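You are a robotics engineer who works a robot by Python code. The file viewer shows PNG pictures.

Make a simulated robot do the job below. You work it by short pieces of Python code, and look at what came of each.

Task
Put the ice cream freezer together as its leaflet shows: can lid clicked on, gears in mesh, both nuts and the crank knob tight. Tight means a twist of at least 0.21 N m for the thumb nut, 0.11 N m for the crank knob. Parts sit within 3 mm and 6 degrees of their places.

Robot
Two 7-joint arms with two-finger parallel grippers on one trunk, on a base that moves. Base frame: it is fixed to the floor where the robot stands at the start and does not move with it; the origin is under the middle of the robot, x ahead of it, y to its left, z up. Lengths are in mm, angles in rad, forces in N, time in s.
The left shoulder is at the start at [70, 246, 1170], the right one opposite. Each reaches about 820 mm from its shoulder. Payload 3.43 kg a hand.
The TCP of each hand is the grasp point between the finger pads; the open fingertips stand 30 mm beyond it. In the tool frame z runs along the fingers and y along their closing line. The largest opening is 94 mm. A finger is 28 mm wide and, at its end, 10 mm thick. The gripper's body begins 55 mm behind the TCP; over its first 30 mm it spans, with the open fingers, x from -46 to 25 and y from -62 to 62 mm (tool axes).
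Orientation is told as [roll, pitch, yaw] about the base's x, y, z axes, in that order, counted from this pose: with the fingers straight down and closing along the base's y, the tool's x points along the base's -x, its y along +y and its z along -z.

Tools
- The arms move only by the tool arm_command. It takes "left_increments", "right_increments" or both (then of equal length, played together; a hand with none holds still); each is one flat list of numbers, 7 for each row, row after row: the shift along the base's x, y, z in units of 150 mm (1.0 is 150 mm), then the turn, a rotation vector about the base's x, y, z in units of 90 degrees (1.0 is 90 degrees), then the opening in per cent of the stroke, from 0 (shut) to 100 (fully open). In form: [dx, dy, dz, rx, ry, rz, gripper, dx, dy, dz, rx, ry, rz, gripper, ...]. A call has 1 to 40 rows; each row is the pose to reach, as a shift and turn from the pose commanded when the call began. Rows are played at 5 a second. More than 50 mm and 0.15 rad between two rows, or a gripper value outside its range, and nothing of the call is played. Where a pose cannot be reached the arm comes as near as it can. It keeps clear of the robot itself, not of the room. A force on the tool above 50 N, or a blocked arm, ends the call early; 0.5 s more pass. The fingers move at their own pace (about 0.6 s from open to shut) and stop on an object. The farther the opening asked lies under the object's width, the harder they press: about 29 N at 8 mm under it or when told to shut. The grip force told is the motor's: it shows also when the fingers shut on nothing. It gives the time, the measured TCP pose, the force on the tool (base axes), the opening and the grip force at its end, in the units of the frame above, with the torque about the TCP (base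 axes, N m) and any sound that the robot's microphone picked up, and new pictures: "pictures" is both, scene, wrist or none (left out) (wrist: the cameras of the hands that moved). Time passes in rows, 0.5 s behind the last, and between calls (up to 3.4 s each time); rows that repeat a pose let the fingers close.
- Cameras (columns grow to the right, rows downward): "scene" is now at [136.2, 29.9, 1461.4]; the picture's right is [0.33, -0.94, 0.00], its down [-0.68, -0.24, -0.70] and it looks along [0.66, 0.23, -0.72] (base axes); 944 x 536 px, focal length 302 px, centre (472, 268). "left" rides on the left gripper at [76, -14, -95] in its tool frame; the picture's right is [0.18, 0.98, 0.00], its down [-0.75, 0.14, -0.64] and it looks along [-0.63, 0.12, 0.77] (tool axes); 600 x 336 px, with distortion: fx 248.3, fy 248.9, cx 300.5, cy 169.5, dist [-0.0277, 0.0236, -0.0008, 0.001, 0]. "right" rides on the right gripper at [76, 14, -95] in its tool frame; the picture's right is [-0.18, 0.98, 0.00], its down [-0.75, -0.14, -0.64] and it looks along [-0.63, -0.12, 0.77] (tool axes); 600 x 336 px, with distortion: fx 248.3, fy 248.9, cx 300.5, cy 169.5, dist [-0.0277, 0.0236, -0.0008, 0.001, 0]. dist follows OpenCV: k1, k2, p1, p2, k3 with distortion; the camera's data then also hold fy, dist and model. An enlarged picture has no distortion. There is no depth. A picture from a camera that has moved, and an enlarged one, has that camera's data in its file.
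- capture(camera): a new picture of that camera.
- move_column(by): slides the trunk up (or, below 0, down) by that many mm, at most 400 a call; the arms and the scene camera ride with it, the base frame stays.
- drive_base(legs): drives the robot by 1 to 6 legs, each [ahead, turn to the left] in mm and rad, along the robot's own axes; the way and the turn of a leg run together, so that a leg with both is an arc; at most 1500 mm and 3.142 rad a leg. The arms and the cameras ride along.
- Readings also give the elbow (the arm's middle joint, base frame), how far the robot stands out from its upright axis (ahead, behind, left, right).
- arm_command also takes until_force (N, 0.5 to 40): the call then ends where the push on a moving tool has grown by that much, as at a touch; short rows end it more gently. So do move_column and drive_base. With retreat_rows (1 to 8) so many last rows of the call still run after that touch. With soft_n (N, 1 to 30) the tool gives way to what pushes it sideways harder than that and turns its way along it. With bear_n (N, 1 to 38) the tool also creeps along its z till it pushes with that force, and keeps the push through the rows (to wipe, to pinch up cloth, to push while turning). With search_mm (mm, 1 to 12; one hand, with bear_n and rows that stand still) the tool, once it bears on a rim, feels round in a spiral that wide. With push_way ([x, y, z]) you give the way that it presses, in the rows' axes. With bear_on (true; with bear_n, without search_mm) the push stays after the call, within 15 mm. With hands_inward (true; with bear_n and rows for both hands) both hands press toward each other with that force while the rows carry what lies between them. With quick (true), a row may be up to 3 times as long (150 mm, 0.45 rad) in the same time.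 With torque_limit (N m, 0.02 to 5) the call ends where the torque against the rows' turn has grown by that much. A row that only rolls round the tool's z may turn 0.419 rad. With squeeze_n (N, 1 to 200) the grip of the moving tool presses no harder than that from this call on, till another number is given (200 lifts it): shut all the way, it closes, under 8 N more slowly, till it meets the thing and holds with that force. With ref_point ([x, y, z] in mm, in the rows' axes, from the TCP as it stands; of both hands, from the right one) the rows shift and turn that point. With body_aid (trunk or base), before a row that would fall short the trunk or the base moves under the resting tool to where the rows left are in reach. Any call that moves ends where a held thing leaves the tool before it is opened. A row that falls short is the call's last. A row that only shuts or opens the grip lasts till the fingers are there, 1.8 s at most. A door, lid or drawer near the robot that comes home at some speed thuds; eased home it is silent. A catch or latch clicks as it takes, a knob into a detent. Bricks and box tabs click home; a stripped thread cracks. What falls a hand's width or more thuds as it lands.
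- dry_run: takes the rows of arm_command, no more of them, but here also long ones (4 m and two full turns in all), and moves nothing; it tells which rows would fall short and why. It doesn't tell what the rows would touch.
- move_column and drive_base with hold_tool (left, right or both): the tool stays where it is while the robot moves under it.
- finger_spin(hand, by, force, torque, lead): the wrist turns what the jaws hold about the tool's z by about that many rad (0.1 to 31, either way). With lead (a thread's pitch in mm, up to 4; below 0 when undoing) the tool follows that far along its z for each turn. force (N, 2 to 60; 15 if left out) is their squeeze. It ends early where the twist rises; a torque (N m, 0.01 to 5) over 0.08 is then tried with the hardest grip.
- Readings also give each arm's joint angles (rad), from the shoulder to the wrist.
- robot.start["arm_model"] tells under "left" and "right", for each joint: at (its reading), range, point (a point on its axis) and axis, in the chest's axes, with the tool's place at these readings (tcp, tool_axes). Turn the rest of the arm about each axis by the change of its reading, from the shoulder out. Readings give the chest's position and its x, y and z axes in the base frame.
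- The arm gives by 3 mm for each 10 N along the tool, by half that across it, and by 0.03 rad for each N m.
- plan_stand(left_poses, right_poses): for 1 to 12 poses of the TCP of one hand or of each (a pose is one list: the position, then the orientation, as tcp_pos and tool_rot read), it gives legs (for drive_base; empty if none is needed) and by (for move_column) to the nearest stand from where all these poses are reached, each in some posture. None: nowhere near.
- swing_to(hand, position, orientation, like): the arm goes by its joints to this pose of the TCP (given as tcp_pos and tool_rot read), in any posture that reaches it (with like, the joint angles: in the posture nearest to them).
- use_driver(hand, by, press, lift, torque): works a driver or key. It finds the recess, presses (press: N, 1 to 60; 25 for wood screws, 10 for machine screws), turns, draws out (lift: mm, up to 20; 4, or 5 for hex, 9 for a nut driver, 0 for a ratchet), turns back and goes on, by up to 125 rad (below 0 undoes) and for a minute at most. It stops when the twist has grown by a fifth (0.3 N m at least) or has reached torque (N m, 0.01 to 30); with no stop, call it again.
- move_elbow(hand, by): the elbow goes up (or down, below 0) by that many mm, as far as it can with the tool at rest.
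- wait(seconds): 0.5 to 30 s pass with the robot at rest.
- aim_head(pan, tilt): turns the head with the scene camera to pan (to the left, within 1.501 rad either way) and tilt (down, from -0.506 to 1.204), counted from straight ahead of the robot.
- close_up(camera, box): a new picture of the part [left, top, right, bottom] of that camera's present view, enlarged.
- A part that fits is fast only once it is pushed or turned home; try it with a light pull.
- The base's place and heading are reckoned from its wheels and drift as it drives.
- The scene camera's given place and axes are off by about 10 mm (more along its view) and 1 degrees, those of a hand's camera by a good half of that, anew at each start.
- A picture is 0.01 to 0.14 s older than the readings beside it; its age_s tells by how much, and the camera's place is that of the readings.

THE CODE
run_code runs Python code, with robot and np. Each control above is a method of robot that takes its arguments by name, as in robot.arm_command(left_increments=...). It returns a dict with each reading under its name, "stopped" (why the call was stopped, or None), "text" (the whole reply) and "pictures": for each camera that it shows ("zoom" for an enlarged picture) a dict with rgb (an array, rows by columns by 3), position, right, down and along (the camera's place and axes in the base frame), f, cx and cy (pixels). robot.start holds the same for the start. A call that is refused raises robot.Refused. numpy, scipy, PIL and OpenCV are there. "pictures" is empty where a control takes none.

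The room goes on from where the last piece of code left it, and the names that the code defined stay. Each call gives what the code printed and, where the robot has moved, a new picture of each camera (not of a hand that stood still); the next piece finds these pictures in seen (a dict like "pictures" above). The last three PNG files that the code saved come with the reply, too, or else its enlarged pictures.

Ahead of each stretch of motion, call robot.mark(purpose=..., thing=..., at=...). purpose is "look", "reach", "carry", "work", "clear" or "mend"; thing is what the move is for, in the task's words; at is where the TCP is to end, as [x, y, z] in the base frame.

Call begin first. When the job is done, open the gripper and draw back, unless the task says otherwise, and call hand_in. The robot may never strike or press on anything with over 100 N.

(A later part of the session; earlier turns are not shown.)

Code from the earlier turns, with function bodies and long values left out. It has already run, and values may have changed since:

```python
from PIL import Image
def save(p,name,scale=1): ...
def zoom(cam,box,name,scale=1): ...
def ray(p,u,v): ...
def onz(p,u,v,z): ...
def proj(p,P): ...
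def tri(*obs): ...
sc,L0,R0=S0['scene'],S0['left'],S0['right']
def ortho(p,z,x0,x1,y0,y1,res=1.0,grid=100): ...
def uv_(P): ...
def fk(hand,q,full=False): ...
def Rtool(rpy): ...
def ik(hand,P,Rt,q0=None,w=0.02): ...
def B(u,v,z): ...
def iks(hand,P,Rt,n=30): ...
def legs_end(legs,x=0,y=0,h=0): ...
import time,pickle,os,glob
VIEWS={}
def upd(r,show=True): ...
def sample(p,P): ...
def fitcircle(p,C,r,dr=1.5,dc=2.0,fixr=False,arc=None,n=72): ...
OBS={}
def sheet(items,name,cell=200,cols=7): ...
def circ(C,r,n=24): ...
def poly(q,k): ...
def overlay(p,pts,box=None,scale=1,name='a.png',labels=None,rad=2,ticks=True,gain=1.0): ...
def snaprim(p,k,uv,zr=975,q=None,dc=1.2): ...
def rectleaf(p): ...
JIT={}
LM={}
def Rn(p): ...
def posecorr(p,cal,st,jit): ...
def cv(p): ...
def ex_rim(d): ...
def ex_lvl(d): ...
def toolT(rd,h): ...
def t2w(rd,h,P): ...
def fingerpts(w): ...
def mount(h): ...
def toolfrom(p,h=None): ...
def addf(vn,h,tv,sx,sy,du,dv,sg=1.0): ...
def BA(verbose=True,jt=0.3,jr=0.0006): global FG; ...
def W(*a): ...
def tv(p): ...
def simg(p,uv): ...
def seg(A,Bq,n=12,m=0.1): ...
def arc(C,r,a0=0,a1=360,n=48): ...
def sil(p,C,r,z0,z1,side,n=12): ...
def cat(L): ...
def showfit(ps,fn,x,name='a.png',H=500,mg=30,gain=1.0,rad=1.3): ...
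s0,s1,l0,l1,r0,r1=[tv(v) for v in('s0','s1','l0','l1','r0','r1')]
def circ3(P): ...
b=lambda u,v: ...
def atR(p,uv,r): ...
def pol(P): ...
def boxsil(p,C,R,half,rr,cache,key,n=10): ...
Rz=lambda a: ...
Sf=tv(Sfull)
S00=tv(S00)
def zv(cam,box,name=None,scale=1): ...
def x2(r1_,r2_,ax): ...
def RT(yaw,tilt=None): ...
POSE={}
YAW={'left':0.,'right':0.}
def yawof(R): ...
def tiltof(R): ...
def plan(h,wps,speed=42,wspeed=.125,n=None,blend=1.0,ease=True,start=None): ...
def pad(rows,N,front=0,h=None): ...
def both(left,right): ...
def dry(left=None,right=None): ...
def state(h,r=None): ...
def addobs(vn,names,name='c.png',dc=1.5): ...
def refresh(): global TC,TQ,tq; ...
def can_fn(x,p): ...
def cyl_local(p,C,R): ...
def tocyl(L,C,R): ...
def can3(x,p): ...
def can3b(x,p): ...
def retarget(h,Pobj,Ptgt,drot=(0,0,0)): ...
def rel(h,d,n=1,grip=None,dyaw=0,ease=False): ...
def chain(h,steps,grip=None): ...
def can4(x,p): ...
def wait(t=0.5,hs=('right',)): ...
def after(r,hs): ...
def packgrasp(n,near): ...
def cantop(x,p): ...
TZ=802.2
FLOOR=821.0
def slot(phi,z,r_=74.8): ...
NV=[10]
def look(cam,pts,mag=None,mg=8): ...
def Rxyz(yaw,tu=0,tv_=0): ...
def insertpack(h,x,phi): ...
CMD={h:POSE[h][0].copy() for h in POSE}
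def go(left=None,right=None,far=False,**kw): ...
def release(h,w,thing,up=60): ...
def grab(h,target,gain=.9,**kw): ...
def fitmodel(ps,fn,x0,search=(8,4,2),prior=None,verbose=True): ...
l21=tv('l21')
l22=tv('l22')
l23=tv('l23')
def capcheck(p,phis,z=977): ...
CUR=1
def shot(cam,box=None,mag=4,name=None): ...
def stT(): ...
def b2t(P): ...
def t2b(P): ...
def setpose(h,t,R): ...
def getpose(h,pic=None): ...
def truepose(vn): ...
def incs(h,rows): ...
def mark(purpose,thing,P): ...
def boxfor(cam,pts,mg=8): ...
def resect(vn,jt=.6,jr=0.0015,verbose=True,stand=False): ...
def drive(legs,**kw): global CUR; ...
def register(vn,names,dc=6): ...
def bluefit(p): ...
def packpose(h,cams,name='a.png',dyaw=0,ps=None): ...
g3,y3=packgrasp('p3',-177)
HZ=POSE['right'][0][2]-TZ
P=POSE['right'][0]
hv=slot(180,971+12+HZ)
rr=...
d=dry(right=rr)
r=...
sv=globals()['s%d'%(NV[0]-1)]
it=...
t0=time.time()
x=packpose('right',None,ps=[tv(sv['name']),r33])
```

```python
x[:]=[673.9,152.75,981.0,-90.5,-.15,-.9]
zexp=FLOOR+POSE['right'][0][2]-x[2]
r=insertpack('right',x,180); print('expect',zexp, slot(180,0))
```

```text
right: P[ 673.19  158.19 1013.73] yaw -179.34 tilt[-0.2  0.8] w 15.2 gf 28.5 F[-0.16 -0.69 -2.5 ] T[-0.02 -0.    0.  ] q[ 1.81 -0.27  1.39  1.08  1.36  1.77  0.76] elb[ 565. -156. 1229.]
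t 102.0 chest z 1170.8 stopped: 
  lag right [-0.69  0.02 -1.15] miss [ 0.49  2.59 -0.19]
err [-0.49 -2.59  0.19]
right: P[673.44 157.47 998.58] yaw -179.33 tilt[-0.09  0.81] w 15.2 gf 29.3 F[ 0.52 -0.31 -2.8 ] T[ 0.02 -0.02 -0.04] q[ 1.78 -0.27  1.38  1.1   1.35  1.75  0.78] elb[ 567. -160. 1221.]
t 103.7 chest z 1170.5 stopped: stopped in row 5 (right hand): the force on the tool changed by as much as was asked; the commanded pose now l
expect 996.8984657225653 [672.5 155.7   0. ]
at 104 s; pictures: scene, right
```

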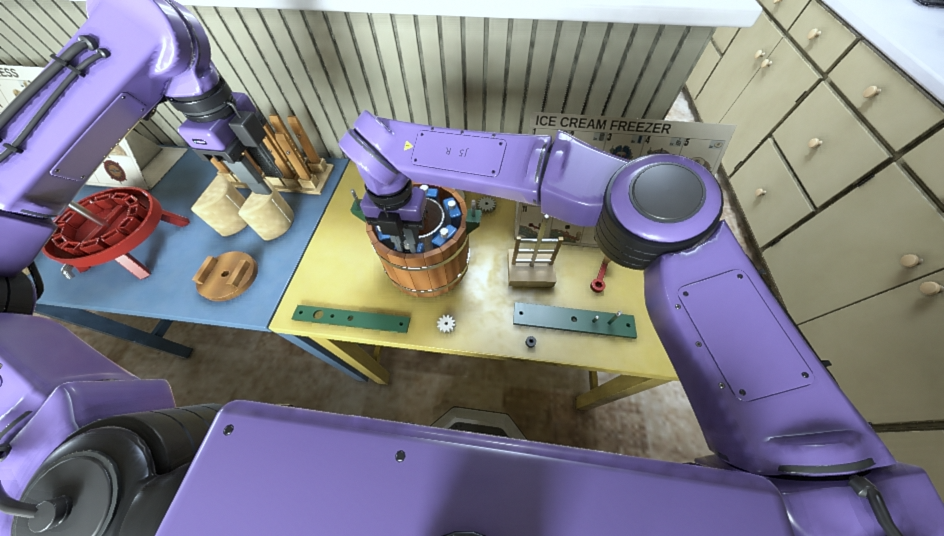

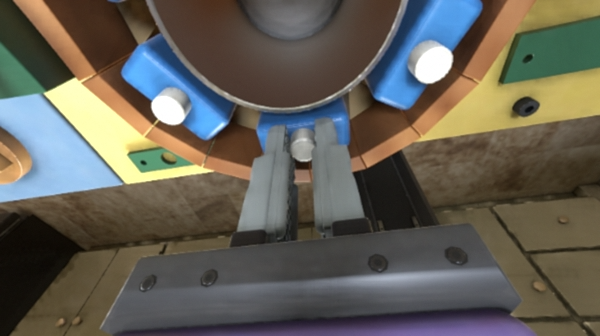

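```python
shot('right',[60,0,600,200],4,'r34')
it=addobs('r34',['tpP','tpB','sp1','lpA','rim11','rim12','rim14','rim15'],dc=2); resect('r34'); print(truepose('r34')[0])
it+=capcheck(r34,[120,180,-120],977.7); sheet(it,'a.png',cell=140,cols=11)
```

```text
r34 shift [ 0.21 -1.51 -0.02] rot deg [-0.01  0.05  0.04] stand [2.55 0.37] -0.09 med 0.56 [('rim11', np.float64(3.1))]
[673.79 156.15 998.49]
120 radial, tangential [-0.5  0.1] score 2.36
180 radial, tangential [-0.6 -0.6] score 1.32
-120 radial, tangential [-0.4 -0.1] score 2.43
at 104 s; pictures: a.png
```

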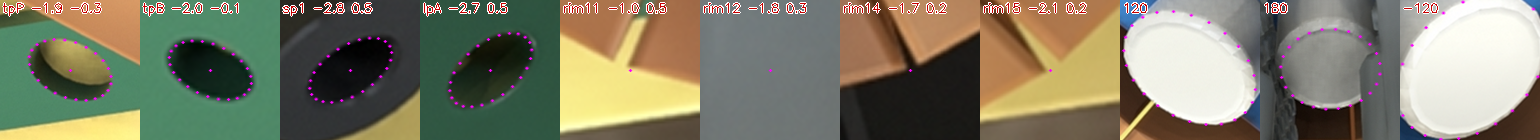

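```python
OBS.pop(('rim12','r34')); OBS.pop(('rim11','r34'))
CMD['right']=POSE['right'][0].copy()
r=release('right',24,'ice pack'); P=POSE['right'][0]
g=slot(-60,998.5,77.2)
rows=plan('right',[(P+[0,0,38],-180,24),(g+[0,0,38],-240,24),(g,-240,24)],blend=.6)
d=dry(right=rows)
if 'every row' in d['text']:
    mark('mend','ice pack',g); r=go(right=rows)
    shot('right',[0,0,600,230],4,'r35'); save(VIEWS['r35'],'a.png',.6)
```

```text
right: P[673.   157.42 998.36] yaw -179.35 tilt[-0.02  0.72] w 24.3 gf 0.0 F[1.44 0.4  0.4 ] T[ 0.01 -0.    0.03] q[ 1.78 -0.27  1.38  1.1   1.35  1.74  0.79] elb[ 567. -160. 1221.]
t 104.3 chest z 1170.6 stopped:  left_mean force: [0.09, 0.02, -0.19] right_mean force: [0.01, -0.1, -0.54]
  lag right [-0.79  1.27 -0.12] miss [-0.79  1.27 -0.12]
{'right': 12} every row is in reach
right: P[ 785.75   87.2  1000.38] yaw -240.34 tilt[-0.07 -0.38] w 23.9 gf 0.0 F[1.96 1.17 6.8 ] T[-0.16  0.05  0.02] q[ 1.73 -0.21  1.34  0.81  1.29  1.8   1.48] elb[ 575. -176. 1210.]
t 107.3 chest z 1169.9 stopped: 
  lag right [-0.95 -0.37  1.76] miss [-0.16 -1.64  1.88]
at 107 s; pictures: scene, right, a.png
```

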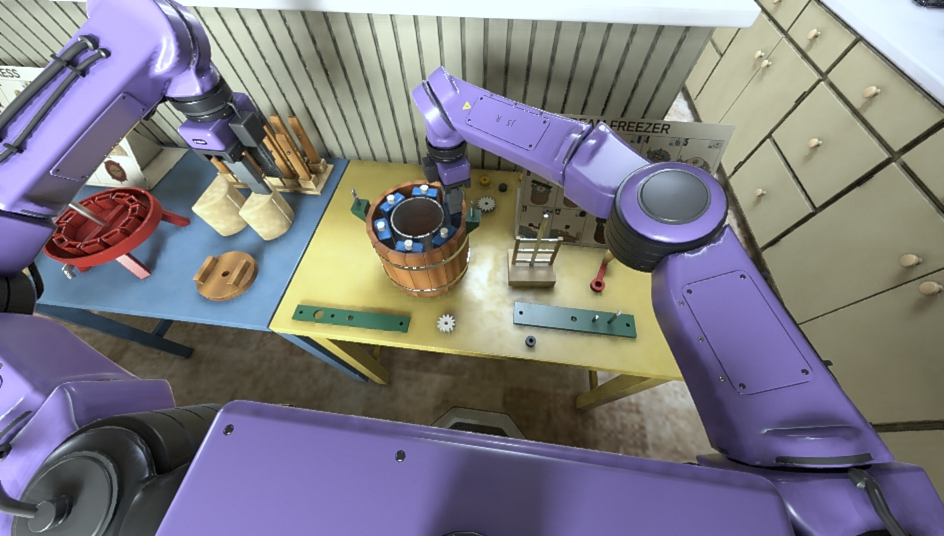

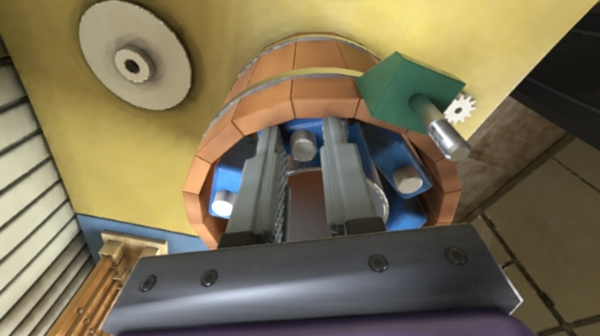

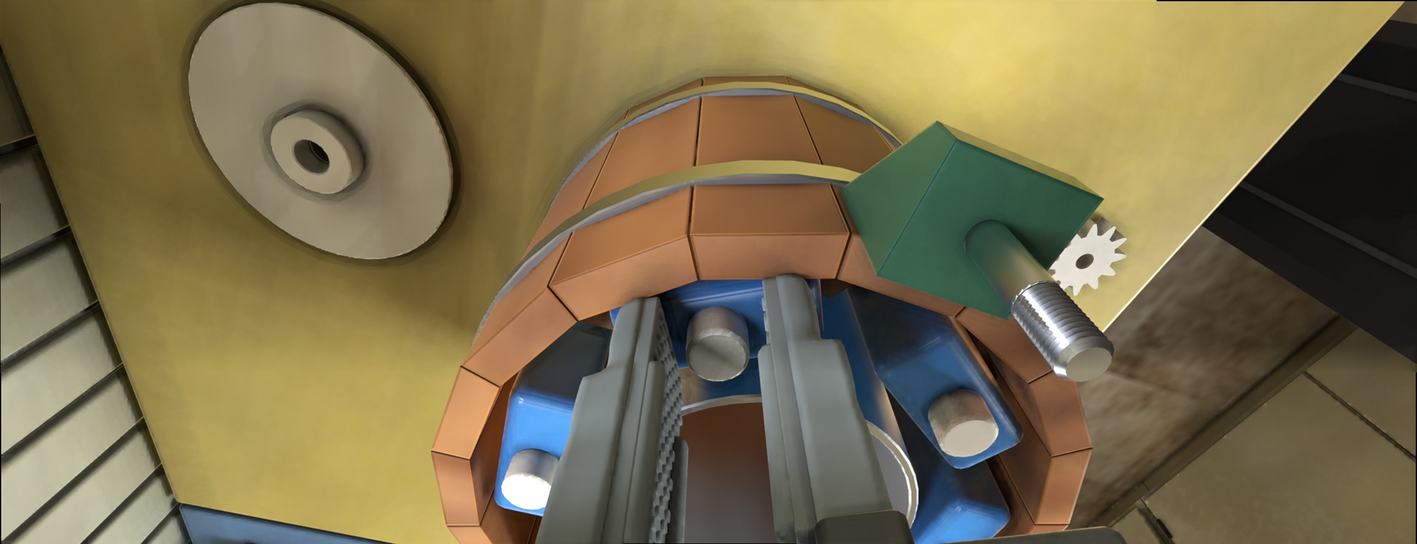

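```python
it=addobs('r35',['wg','rim1','rim2','rim3','rim4','rim15'],dc=2); resect('r35'); print(truepose('r35')[0]); it+=capcheck(r35,[-60,0,-120],977.7); sheet(it,'a.png',cell=140,cols=11)
rad=np.array([np.cos(np.radians(-60)),np.sin(np.radians(-60)),0]); tgt=slot(-60,999,74.5); e=tgt-POSE['right'][0]
r=go(right=chain('right',[([e[0],e[1],1.5],1),([0,0,0],1),([0,0,e[2]-1.5+1.5],1),([0,0,0],1,0,0)]))
```

```text
r35 shift [-1.24 -1.    1.85] rot deg [ 0.06 -0.02  0.08] stand [2.55 0.37] -0.09 med 1.25 [('rim15', np.float64(5.9))]
[ 784.68   86.12 1001.82]
-60 radial, tangential [ 1.2 -1.2] score 1.43
0 radial, tangential [0.3 0.3] score 1.37
-120 radial, tangential [-0.2 -1. ] score 1.34
right: P[785.01  93.65 997.68] yaw -240.19 tilt[-0.17 -0.05] w 15.2 gf 28.8 F[ 0.56 -0.22  1.5 ] T[-0.01  0.06  0.  ] q[ 1.72 -0.24  1.34  0.77  1.3   1.81  1.47] elb[ 574. -167. 1203.]
t 108.7 chest z 1170.7 stopped: 
  lag right [-1.56  1.02  0.37] miss [ 0.46  2.47 -2.82]
at 109 s; pictures: scene, right, a.png
```

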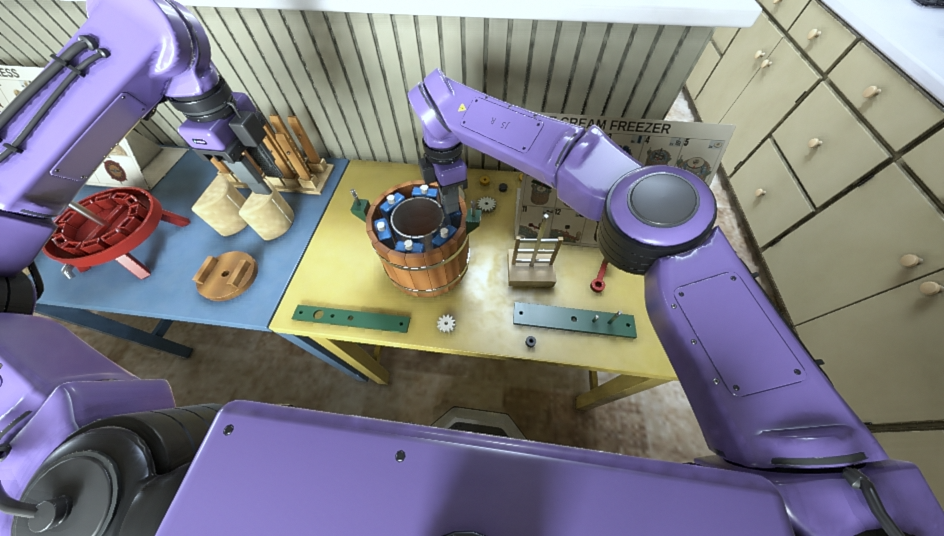

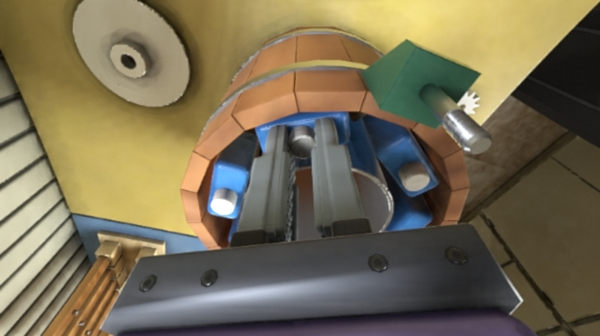

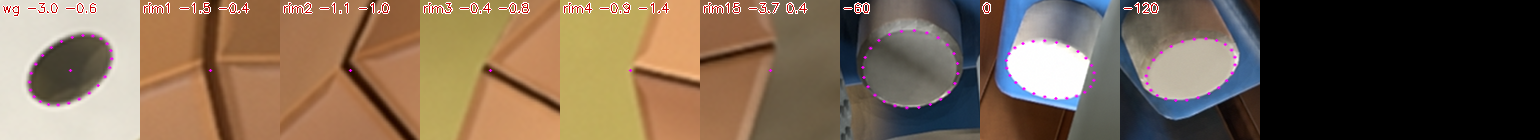

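```python
OBS.pop(('rim15','r35'))
def here(h,names,box=None,dc=2.5,mag=4,show=None):
    NV[0]+=1; vn=h[0]+str(NV[0]); shot(h,box or boxfor(h,[uv_(LM[n]) for n in names],12),mag,vn)
    addobs(vn,names,dc=dc); resect(vn,1.2,.002,verbose=False); it=addobs(vn,names,dc=.8); resect(vn,1.2,.002); P0=POSE[h][0].copy(); truepose(vn); CMD[h]=CMD[h]+POSE[h][0]-P0; print(h,'true TCP',POSE[h][0],'yaw %.2f'%YAW[h],tiltof(POSE[h][1])[:2])
    if show: sheet(it,show,cell=120,cols=max(6,len(it)))
    return globals()[vn]
p=here('right',['rim1','rim2','rim3','rim4','rim15','rim14']); Pa=POSE['right'][0].copy(); capcheck(p,[-60],977.7)
r=go(right=chain('right',[([0,0,2],1),(-rad*2.0,1),([0,0,0],1),([0,0,-2],1)]))
p=here('right',['rim1','rim2','rim3','rim4','rim15','rim14'],show='a.png'); print(Rz(np.radians(60))@(POSE['right'][0]-Pa)); capcheck(p,[-60],977.7)
```

```text
r26 shift [-0.32 -0.93  0.77] rot deg [ 0.01 -0.03 -0.01] stand [2.55 0.37] -0.09 med 0.88 []
right true TCP [784.74  92.43 998.28] yaw -240.19 [-0.21 -0.07]
-60 radial, tangential [0.6 1. ] score 1.13
right: P[784.85  94.29 998.3 ] yaw -240.24 tilt[-0.23 -0.09] w 15.2 gf 29.1 F[ 0.05 -0.98  1.7 ] T[-0.11  0.1   0.02] q[ 1.72 -0.24  1.34  0.76  1.3   1.81  1.46] elb[ 573. -168. 1205.]
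t 109.8 chest z 1170.7 stopped: 
  lag right [-0.45  1.15  0.39] miss [1.11 0.12 0.01]
r27 shift [-0.26 -0.63  0.14] rot deg [-0.01  0.02 -0.05] stand [2.55 0.37] -0.09 med 0.95 []
right true TCP [784.54  93.35 998.37] yaw -240.25 [-0.26 -0.09]
[-0.9   0.29  0.08]
-60 radial, tangential [-0.3  1.3] score 1.15
at 110 s; pictures: scene, a.png
```

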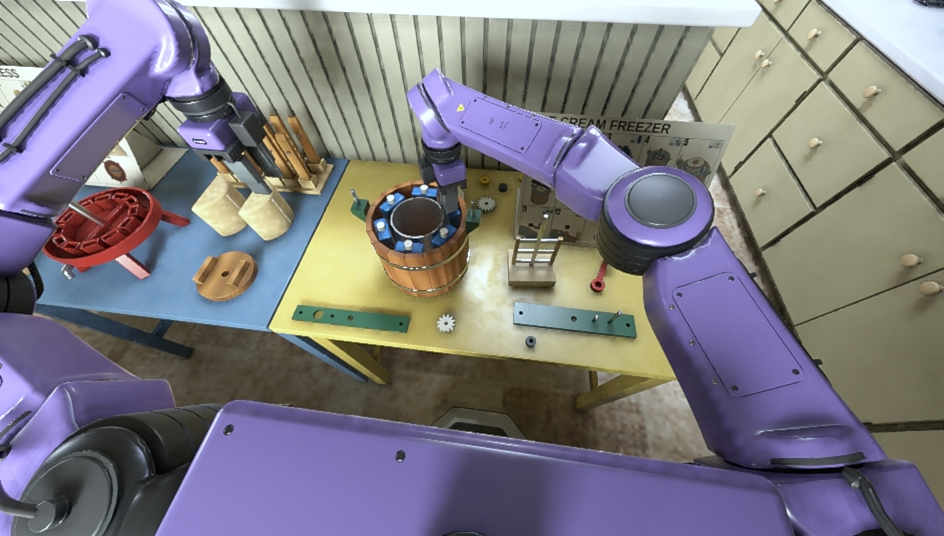

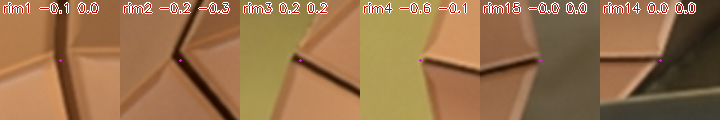

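```python
r=go(right=chain('right',[([0,0,5],1),([0,0,0],2),([0,0,-5],2)]))
p=here('right',['rim1','rim2','rim3','rim4','rim15','rim14']); print(Rz(np.radians(60))@(POSE['right'][0]-Pa)); capcheck(p,[-60],977.7)
```

```text
right: P[784.06  95.17 997.77] yaw -240.21 tilt[-0.08 -0.05] w 15.2 gf 29.0 F[ 0.09 -0.04  1.  ] T[-0.02  0.07 -0.04] q[ 1.72 -0.24  1.34  0.76  1.3   1.81  1.47] elb[ 573. -168. 1205.]
t 111.0 chest z 1170.8 stopped: 
  lag right [-0.93  2.96 -0.2 ] miss [-0.48  1.82 -0.59]
r28 shift [ 0.42 -0.33  0.63] rot deg [ 0.01 -0.03 -0.05] stand [2.55 0.37] -0.09 med 0.78 []
right true TCP [784.16  94.61 998.25] yaw -240.22 [-0.11 -0.08]
[-2.17  0.59 -0.03]
-60 radial, tangential [-1.6  1.6] score 1.18
at 111 s; pictures: scene, 515_zoom.png, 516_zoom.png, 517_zoom.png
```

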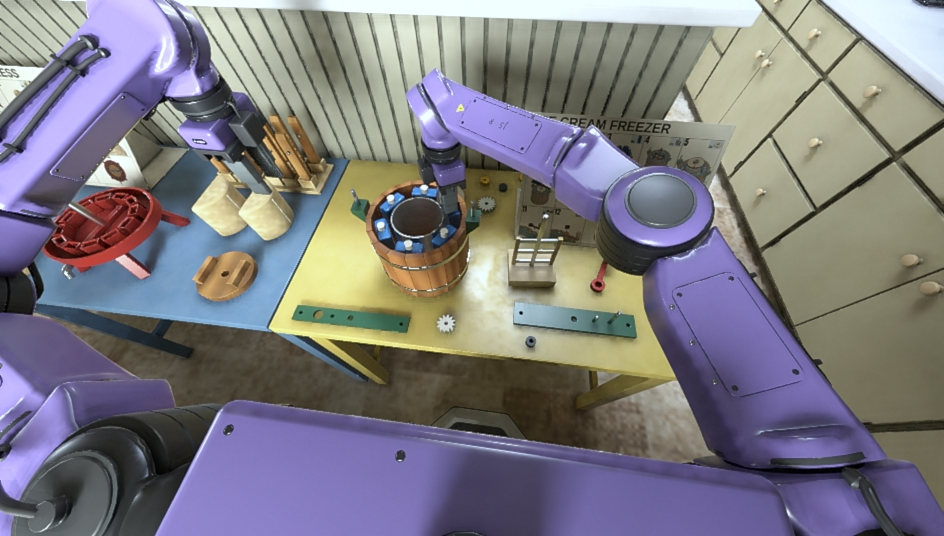

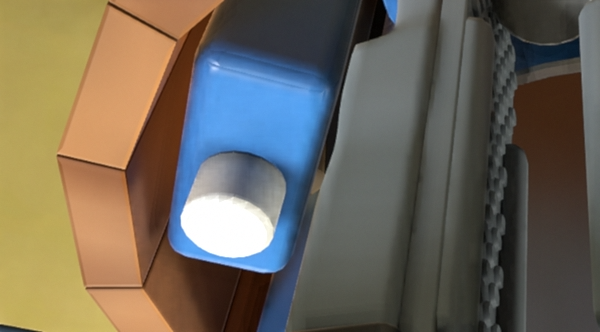

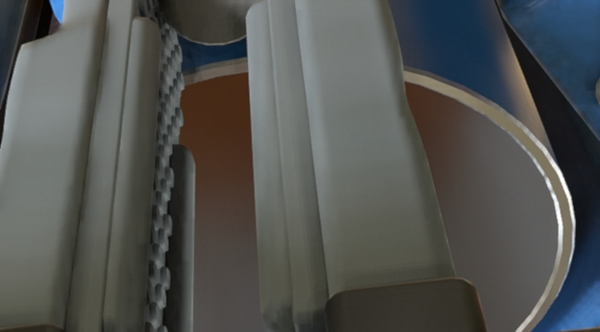

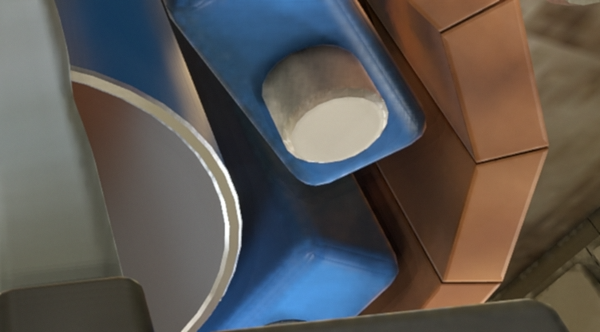

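```python
pd=look('scene',[[750,-160,800],[750,-50,1010],[700,-50,800],[800,-160,1010]]); 
ims=[]
for p in (s0,s1,pd):
    uv=proj(p,[[700,-165,800],[700,-45,800],[752,-45,1010],[752,-165,1010]]); b=[*(uv.min(0)-10),*(uv.max(0)+10)]; s=900/(b[3]-b[1]); print(np.round(b,1),s); ims.append(overlay(p,[],b,s,None)[:899])
Image.fromarray(np.hstack(ims)).save('a.png')
zc3=zv('scene',[640,0,800,90],'b.png'); zc3=dict(robot.close_up(camera='scene',box=[640,0,800,90])['pictures']['zoom']); zc3.update(cam='scene',stand=CUR); zc3=tv(zc3)
Image.fromarray(np.hstack([overlay(S00,[],[560,50,630,110],8,None),overlay(Sf,[],[740,10,810,70],8,None)])).save('c.png')
```

```text
[1286.   450.7 1592.8  896.9] 2.0168512758101302
[1555.8  667.6 2073.1 1147.1] 1.8767218634370704
[241.4 115.1 712.6 618.7] 1.7873523385432
at 111 s; pictures: b.png, c.png
```

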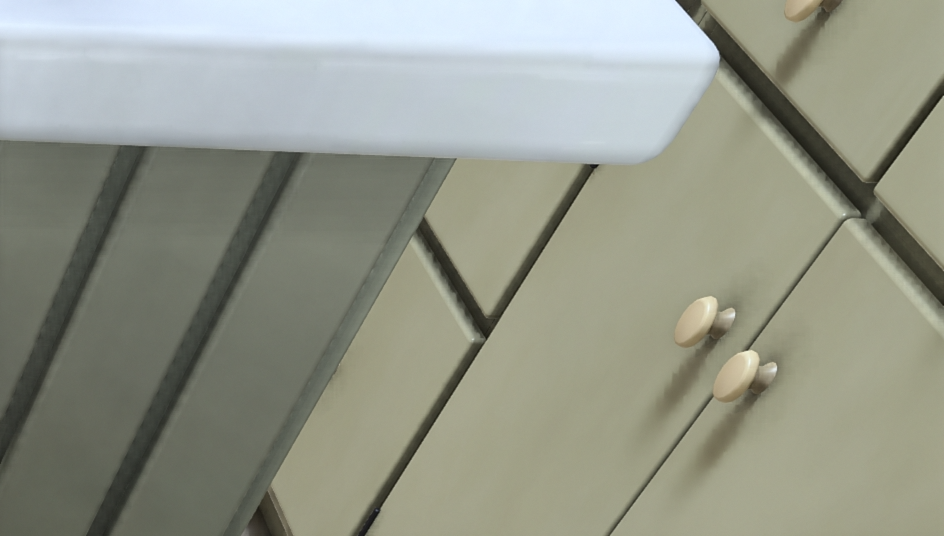

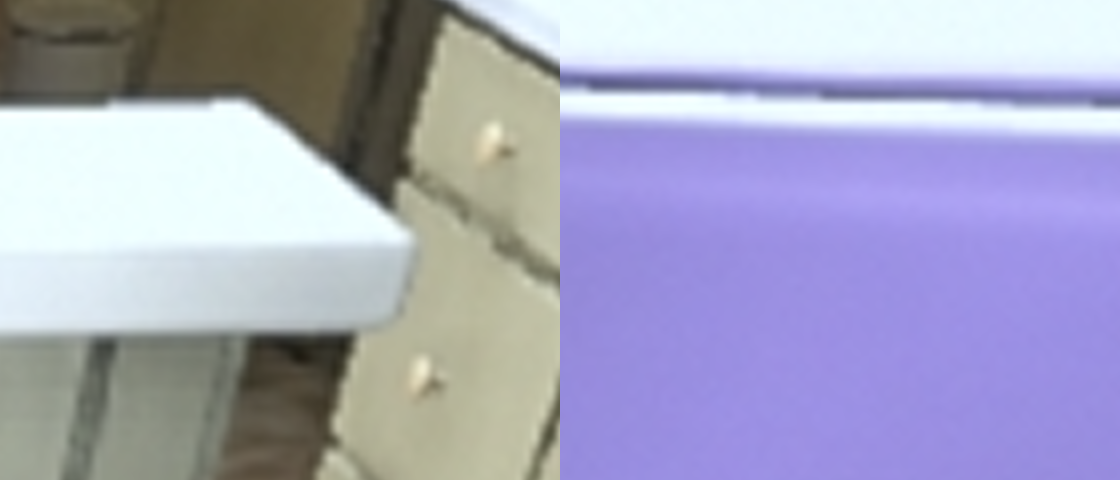

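```python
sc_=dict(sc); sc_.update(cam='scene',stand=0); S00=tv(sc_)
print('counter top corner',tri((S00,560+415/8,50+243/8),(zc3,718,58)),'bottom',tri((S00,560+395/8,50+325/8),(zc3,650,160)))
print('wall end',x2(ray(S00,560+232/8,50+420/8),ray(zc3,330,375),[0,1]))
# wall from hand views: right end and grooves
print('wall end l22',x2(ray(l22,1000/1.2,893/1.2),ray(zc3,330,375),[0,1]),x2(ray(l22,1000/1.2,893/1.2),ray(s0,1148/.6,20/.6),[0,1]))
print('strut foot',onz(l22,668/1.2,328/1.2,805),onz(l22,150/1.2,434/1.2,805))
for q in[(700,410),(830,790),(873,920)]:
    o,d=ray(l22,q[0]/1.2,q[1]/1.2); print('strut edge',o+d*(-137-o[1])/d[1])
Image.fromarray(np.hstack(ims)).save('a.png')
```

```text
counter top corner (array([1055.07, -418.89, 1230.51]), [0.3, 0.3]) bottom (array([1064.56, -424.  , 1202.88]), [0.6, 0.6])
wall end (array([1127.28, -399.11, 1154.11]), array([1127.28, -399.11, 1112.36]))
wall end l22 (array([1119.11, -395.07,  844.74]), array([1119.11, -395.07, 1115.92])) (array([1121.2 , -399.67,  843.08]), array([1121.2 , -399.67, 1023.47]))
strut foot [1018.34 -133.53  805.  ] [ 894.88 -134.36  805.  ]
strut edge [1013.7  -137.    826.47]
strut edge [ 986.78 -137.    915.44]
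strut edge [ 979.14 -137.    939.88]
at 111 s; pictures: none, as the robot has not moved
```

View /workdir/runs/start0/a.png

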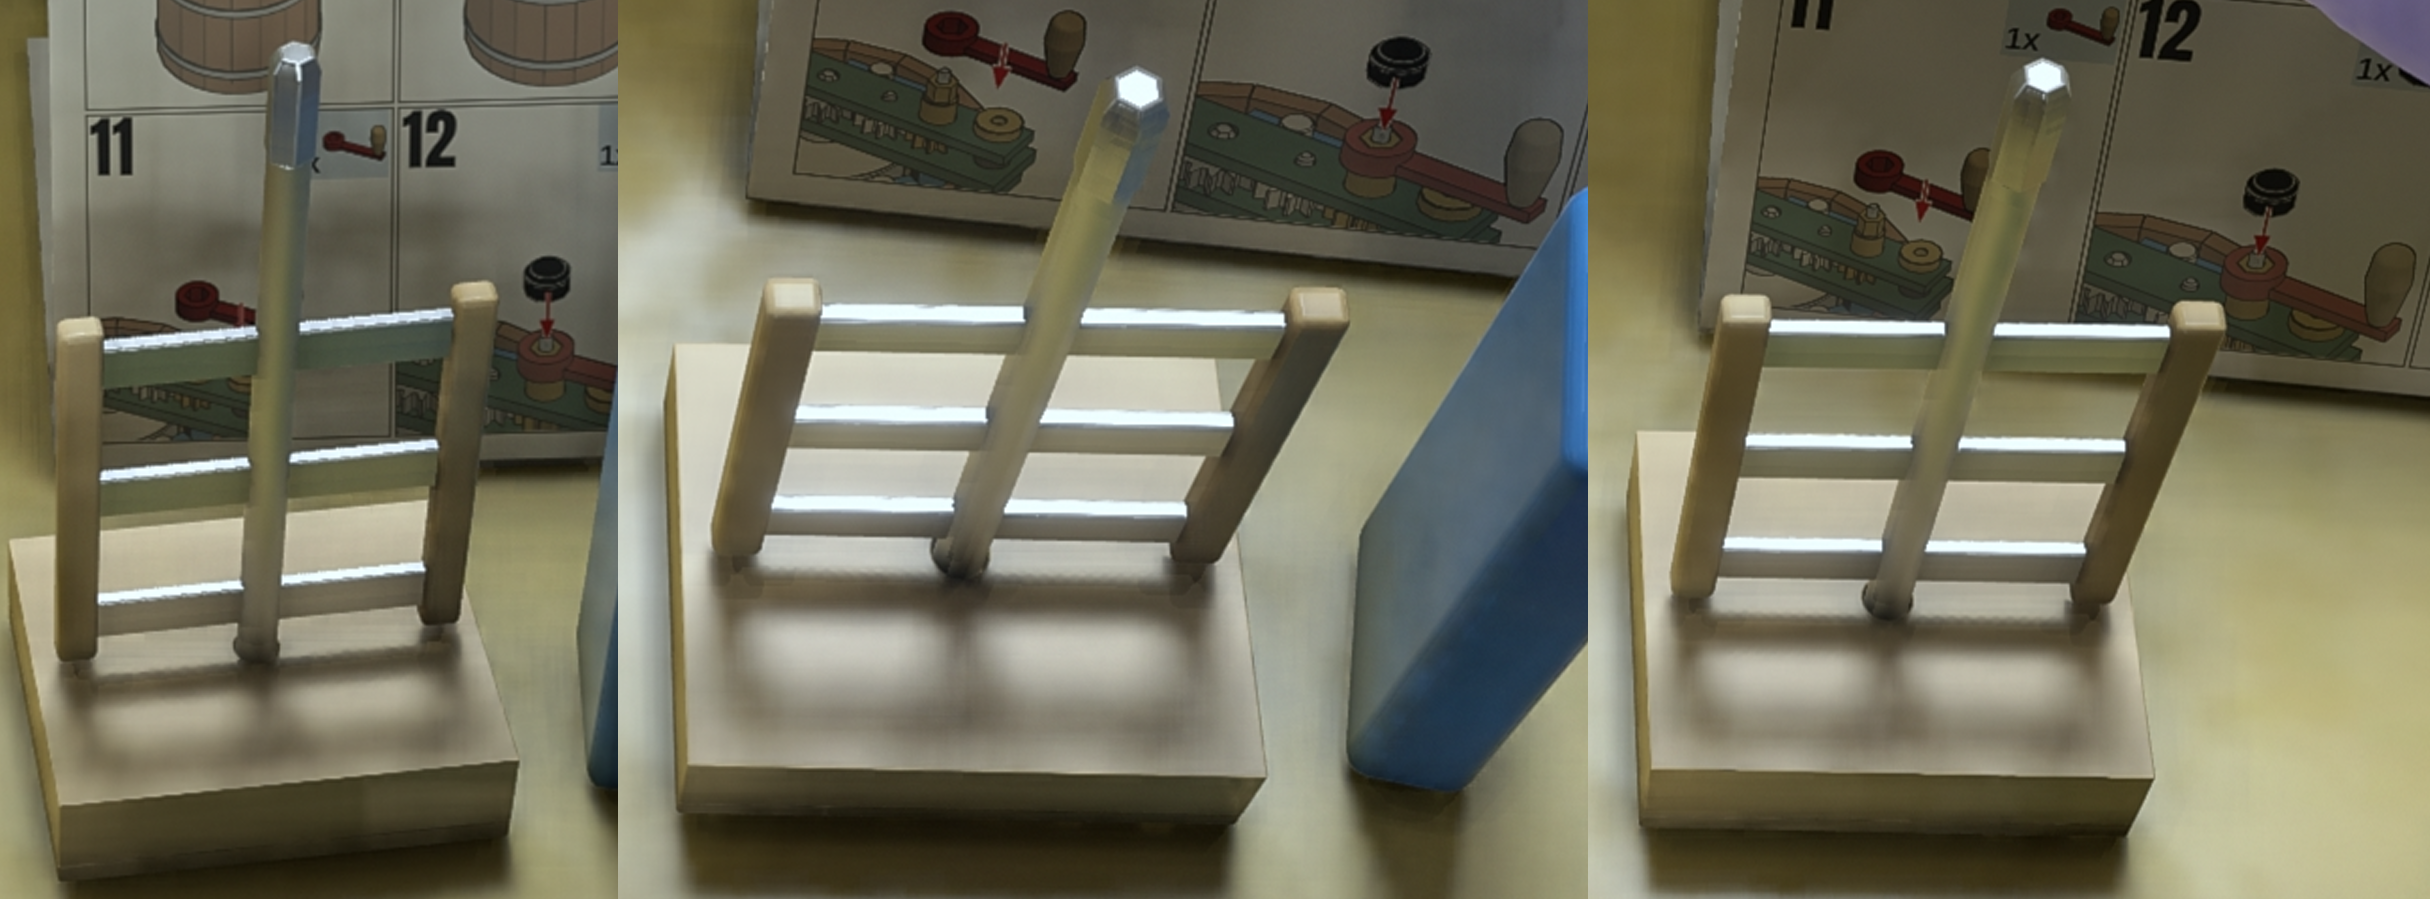

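```python
A=lambda u,v:(s0,1286+u/2.01685,450.7+v/2.01685); Bb=lambda u,v:(s1,1555.8+(u-618)/1.87672,667.6+v/1.87672); Cc=lambda u,v:(pd,241.4+(u-1588)/1.78735,115.1+v/1.78735)
for n,o in dict(top=[A(296,53),Bb(1137,89),Cc(2043,76)],padL=[A(80,326),Bb(793,295),Cc(1746,308)],padR=[A(474,291),Bb(1318,303),Cc(2197,314)],hole=[A(256,645),Bb(960,553),Cc(1888,601)],blockFL=[A(60,806),Bb(687,765),Cc(1651,769)],blockFR=[A(518,761),Bb(1266,778),Cc(2153,779)],blockBL=[A(9,540),Bb(675,344),Cc(1637,432)],padLfoot=[A(78,657),Bb(736,553),Cc(1690,596)]).items(): print(n,tri(*o))
# lid
it=addobs('l23',['gg','nut1','rim3','rim4','rim5','rim6','rim7','rim10'],dc=2.5)+addobs('l21',['gg','nut1','tpA','rim3','rim4','rim5','rim6','rim7','rim10','rim11','rim12','rim13'],dc=2.5)+addobs('l20',['nut1'],dc=2)
resect('l23',1.2,.002); resect('l21',1.2,.002); resect('l20',1,.002)
obs=[]
for p,(u,v) in((r1,(1194/.65,224/.65)),(l21,(875/.9,124/.9)),(l23,(1123/.75,219/.75)),(r35,(312/.6,156/.6))):
    C,rr_,s=fitcircle(p,onz(p,u,v,825),6.5,dr=.8,dc=1.5); obs.append((p,*proj(p,C))); it.append((p,proj(p,C),45,[proj(p,circ(C,rr_))],'%.2f'%rr_))
LID=tri(*obs); print('lid hole top',LID); sheet(it,'b.png',cell=120,cols=13)
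```

```text
top (array([ 749.93, -102.05, 1004.69]), [0.3, 0.1, 0.3])
padL (array([745.28, -57.97, 934.87]), [0.1, 0.1, 0.2])
padR (array([ 755.47, -146.2 ,  933.95]), [0.3, 0.1, 0.4])
hole (array([ 749.21, -102.45,  827.82]), [0.1, 0.1, 0.2])
blockFL (array([699.85, -52.76, 826.57]), [0.2, 0.1, 0.2])
blockFR (array([ 711.49, -161.52,  825.96]), [0.1, 0.2, 0.3])
blockBL (array([788.48, -43.51, 826.89]), [0.1, 0.2, 0.3])
padLfoot (array([741.46, -58.43, 833.09]), [0.4, 0.1, 0.6])
l23 shift [0.2  0.44 0.15] rot deg [-0.05  0.07 -0.04] stand [0. 0.] 0.0 med 0.49 []
l21 shift [-0.22 -0.1   0.96] rot deg [-0.01  0.01 -0.08] stand [0. 0.] 0.0 med 0.54 []
l20 shift [ 0.18 -0.62  0.41] rot deg [-0.05 -0.04 -0.04] stand [0. 0.] 0.0 med 0.21 []
lid hole top (array([959.71, 149.98, 822.41]), [0.1, 0.1, 0.1, 0.1])
at 111 s; pictures: b.png
```

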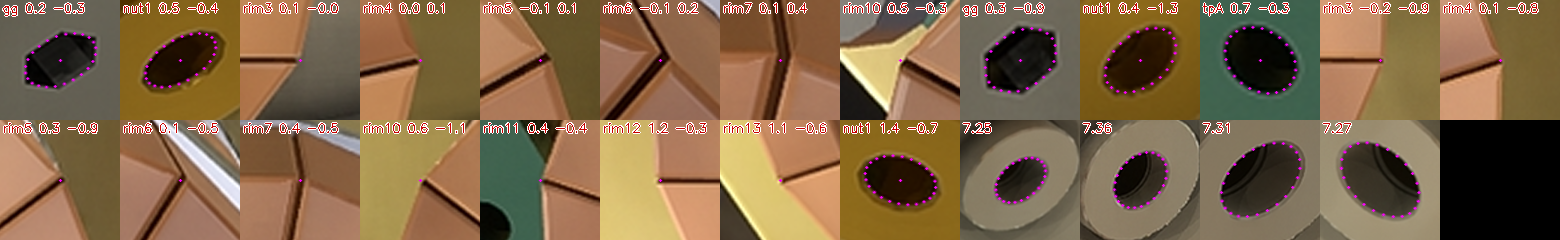

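```python
r=release('right',23,'ice pack'); P=POSE['right'][0]
gd=np.array([749.9,-102.1,1003.]); yd=-173.4
rows=plan('right',[(P+[0,0,72],-240,23),([720,0,1082],-215,30),(gd+[-130,0,72],yd,30)],blend=.8)
d=dry(right=rows)
if 'every row' in d['text']:
    mark('reach','dasher',gd+[0,0,72]); r=go(right=rows,far=True); r=drive([[130,0]])
    shot('scene',[255,185,660,420],6,'s40')
    it=register('s40',['tpA','tpC','tpP','tpB','wg','nut1','gg']+['rim%d'%k for k in(2,3,4,5,6,7,10,12,13,14)])
    it+=capcheck(s40,[0,60,120,180,-120,-60],977.7); sheet(it,'a.png',cell=120,cols=12)
```

```text
right: P[783.84  95.28 997.37] yaw -240.22 tilt[-0.09 -0.07] w 23.2 gf 0.1 F[1.03 0.99 1.5 ] T[ 0.02  0.02 -0.02] q[ 1.72 -0.24  1.34  0.76  1.3   1.81  1.47] elb[ 575. -167. 1203.]
t 111.5 chest z 1170.7 stopped:  left_mean force: [0.04, -0.1, 0.19] right_mean force: [0.28, 0.11, 2.07]
  lag right [-1.25  3.64 -1.08] miss [-0.32  0.67 -0.88]
{'right': 13} every row is in reach
right: P[ 619.28 -100.88 1073.77] yaw -173.30 tilt[-0.06  0.16] w 30.5 gf 0.0 F[ 0.27  0.97 -0.4 ] T[ 0.01 -0.04 -0.02] q[2.03 0.68 1.4  2.08 1.37 1.82 0.68] elb[ 523. -422. 1271.]
t 114.7 chest z 1170.7 stopped: 
  lag right [-0.62  1.22 -1.23] miss [-0.62  1.22 -1.23]
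stopped None robot at [360.5  -18.12   0.  ] heading 0.7
left: P[ 823.31  389.84 1110.63] yaw -89.92 tilt[0.39 0.05] w 30.0 gf 0.1 F[-0.62  0.35  0.2 ] T[-0.01  0.    0.02] q[ 1.79  1.31  1.68  1.75 -0.55 -2.4  -0.2 ] elb[ 521.  503. 1196.]
right: P[ 747.29  -97.25 1073.63] yaw -173.23 tilt[-0.02  0.01] w 30.5 gf 0.1 F[-0.68 -0.38 -0.5 ] T[0.   0.   0.01] q[2.03 0.67 1.4  2.08 1.37 1.82 0.68] elb[ 654. -421. 1273.]
s40 shift [-0.   -0.   -0.02] rot deg [ 0.    0.01 -0.  ] stand [ 2.13 -0.94] -0.15 med 0.37 [('rim12', np.float64(8.8))]
s40 shift [-0.    0.   -0.05] rot deg [-0.01 -0.   -0.  ] stand [ 1.88 -0.89] -0.16 med 0.43 []
0 radial, tangential [0.8 0.4] score 1.98
60 radial, tangential [-0.4  0.5] score 2.18
120 radial, tangential [-0.1  0.1] score 1.76
180 radial, tangential [-0.3  1.1] score 1.61
-120 radial, tangential [-1.1  0.3] score 1.76
-60 radial, tangential [-0.5  1.8] score 1.73
at 117 s; pictures: scene, right, left, a.png
```

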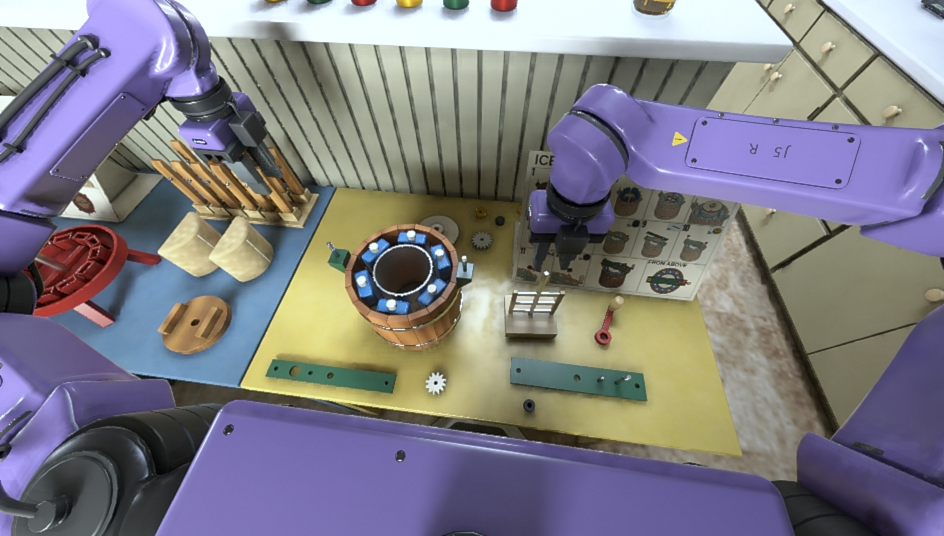

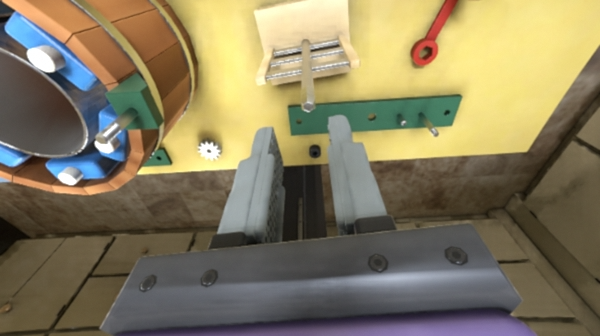

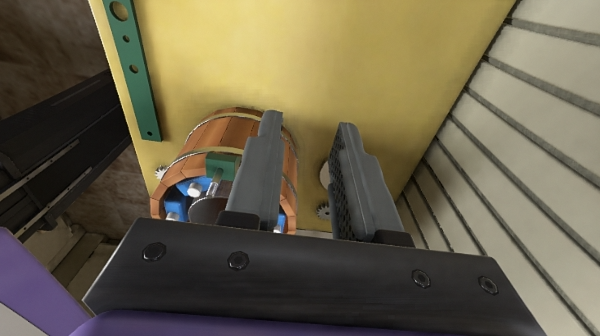

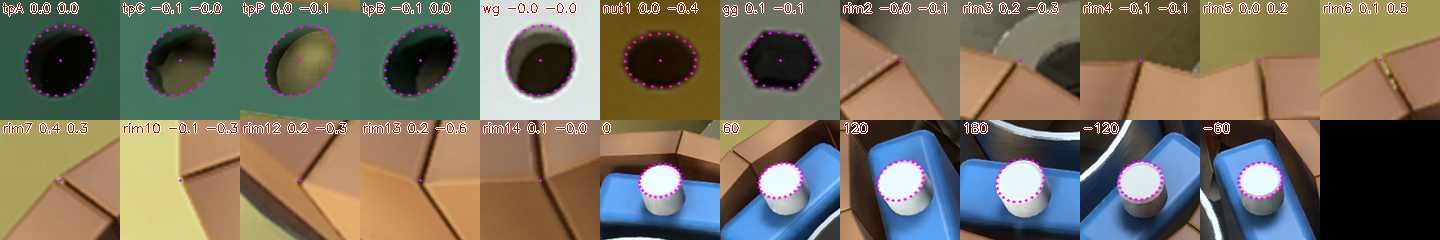

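```python
for h in POSE: getpose(h); CMD[h]=POSE[h][0].copy()
r41=here('right',['wg','sp1','lpA','lpC','lpB','crank','rim1','rim15'],box=[90,0,480,175],show='b.png')
overlay(r41,proj(r41,[gd+[0,0,1.7]]),None,.9,'a.png')
mark('reach','dasher',gd)
r=go(right=plan('right',[(gd+[0,0,30],yd,26),(gd,yd,22)],speed=22))
```

```text
r30 shift [3.28 0.52 1.57] rot deg [-0.12  0.14  0.01] stand [ 1.88 -0.89] -0.16 med 2.13 [('p3', np.float64(848.5)), ('p4', np.float64(669.2)), ('crank', np.float64(3.0))]
right true TCP [ 748.82  -98.15 1075.53] yaw -173.26 [-0.16  0.13]
right: P[ 747.7  -102.45  999.72] yaw -173.28 tilt[0.34 0.21] w 21.6 gf 0.0 F[-0.13 -0.06 -0.9 ] T[ 0.   -0.05 -0.01] q[1.9  0.69 1.31 2.13 1.26 1.67 0.78] elb[ 665. -424. 1240.]
t 118.4 chest z 1169.8 stopped: 
  lag right [-2.2  -0.35 -3.28] miss [-2.2  -0.35 -3.28]
at 118 s; pictures: scene, right, b.png, a.png
```

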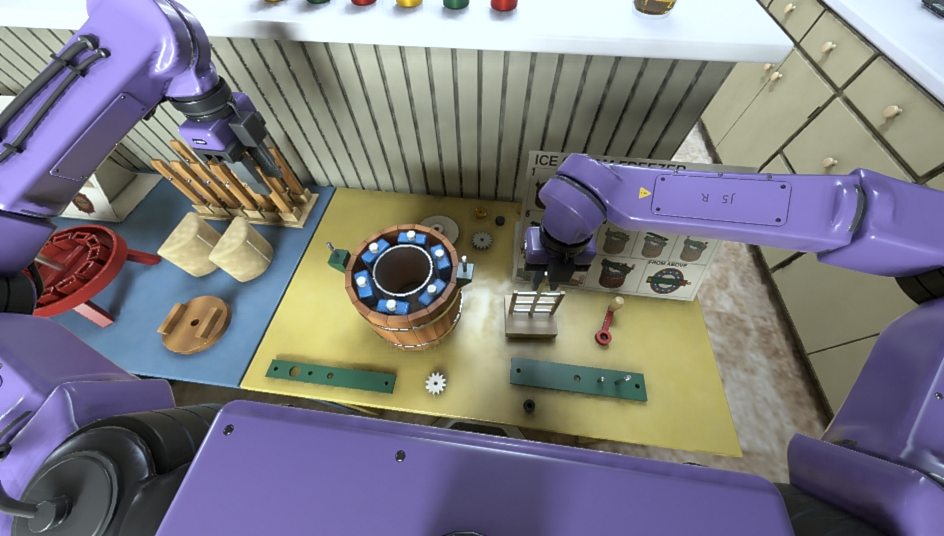

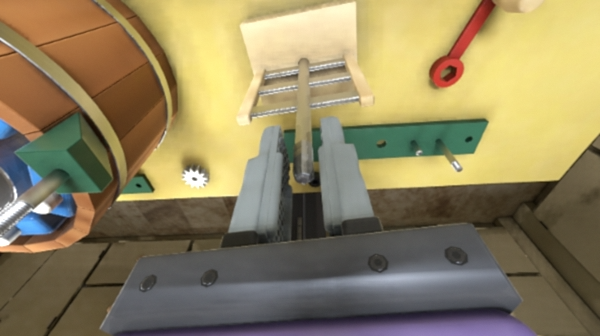

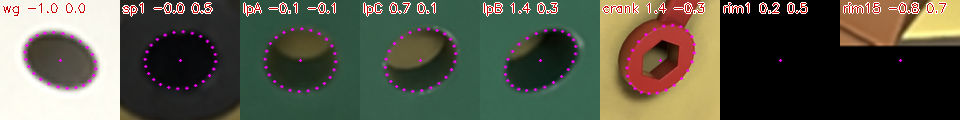

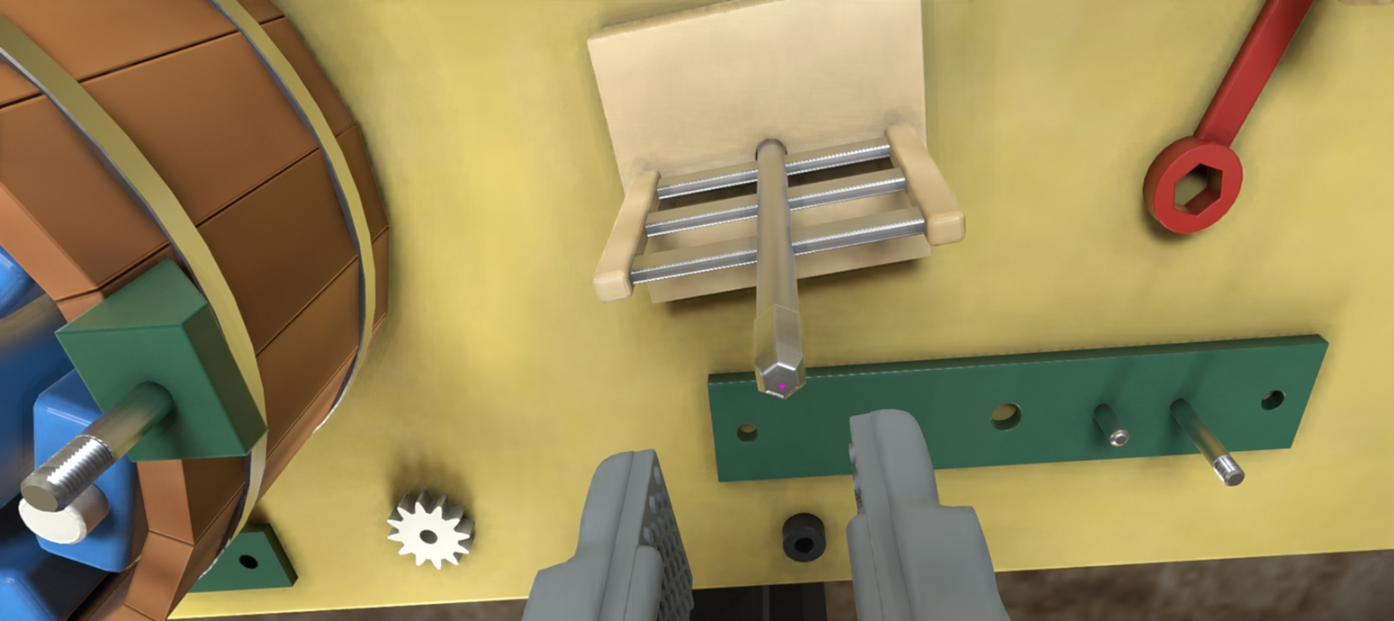

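```python
NV[0]=100
for n in('p3','p4','rim1','rim15'): OBS.pop((n,'r30'),None)
JIT.pop('r30'); addobs('r30',['wg','sp1','lpA','lpC','lpB','crank']); resect('r30',1.2,.002); r41=tv('r30')
r42=here('right',['wg','lpC','lpB','crank','tpA'],box=[0,0,520,260],show='b.png')
print(proj(r42,gd+[0,0,1.7])); overlay(r42,proj(r42,[gd+[0,0,1.7]]),None,.7,'a.png')
```

```text
r30 shift [ 1.19 -0.22  0.38] rot deg [ 0.02 -0.03  0.06] stand [ 1.88 -0.89] -0.16 med 0.18 []
r101 shift [ 1.46 -0.25  1.07] rot deg [ 0.02 -0.01  0.03] stand [ 1.88 -0.89] -0.16 med 0.22 []
right true TCP [ 749.12 -102.84 1000.45] yaw -173.22 [0.36 0.18]
[1195.65  707.44]
at 118 s; pictures: b.png, a.png
```

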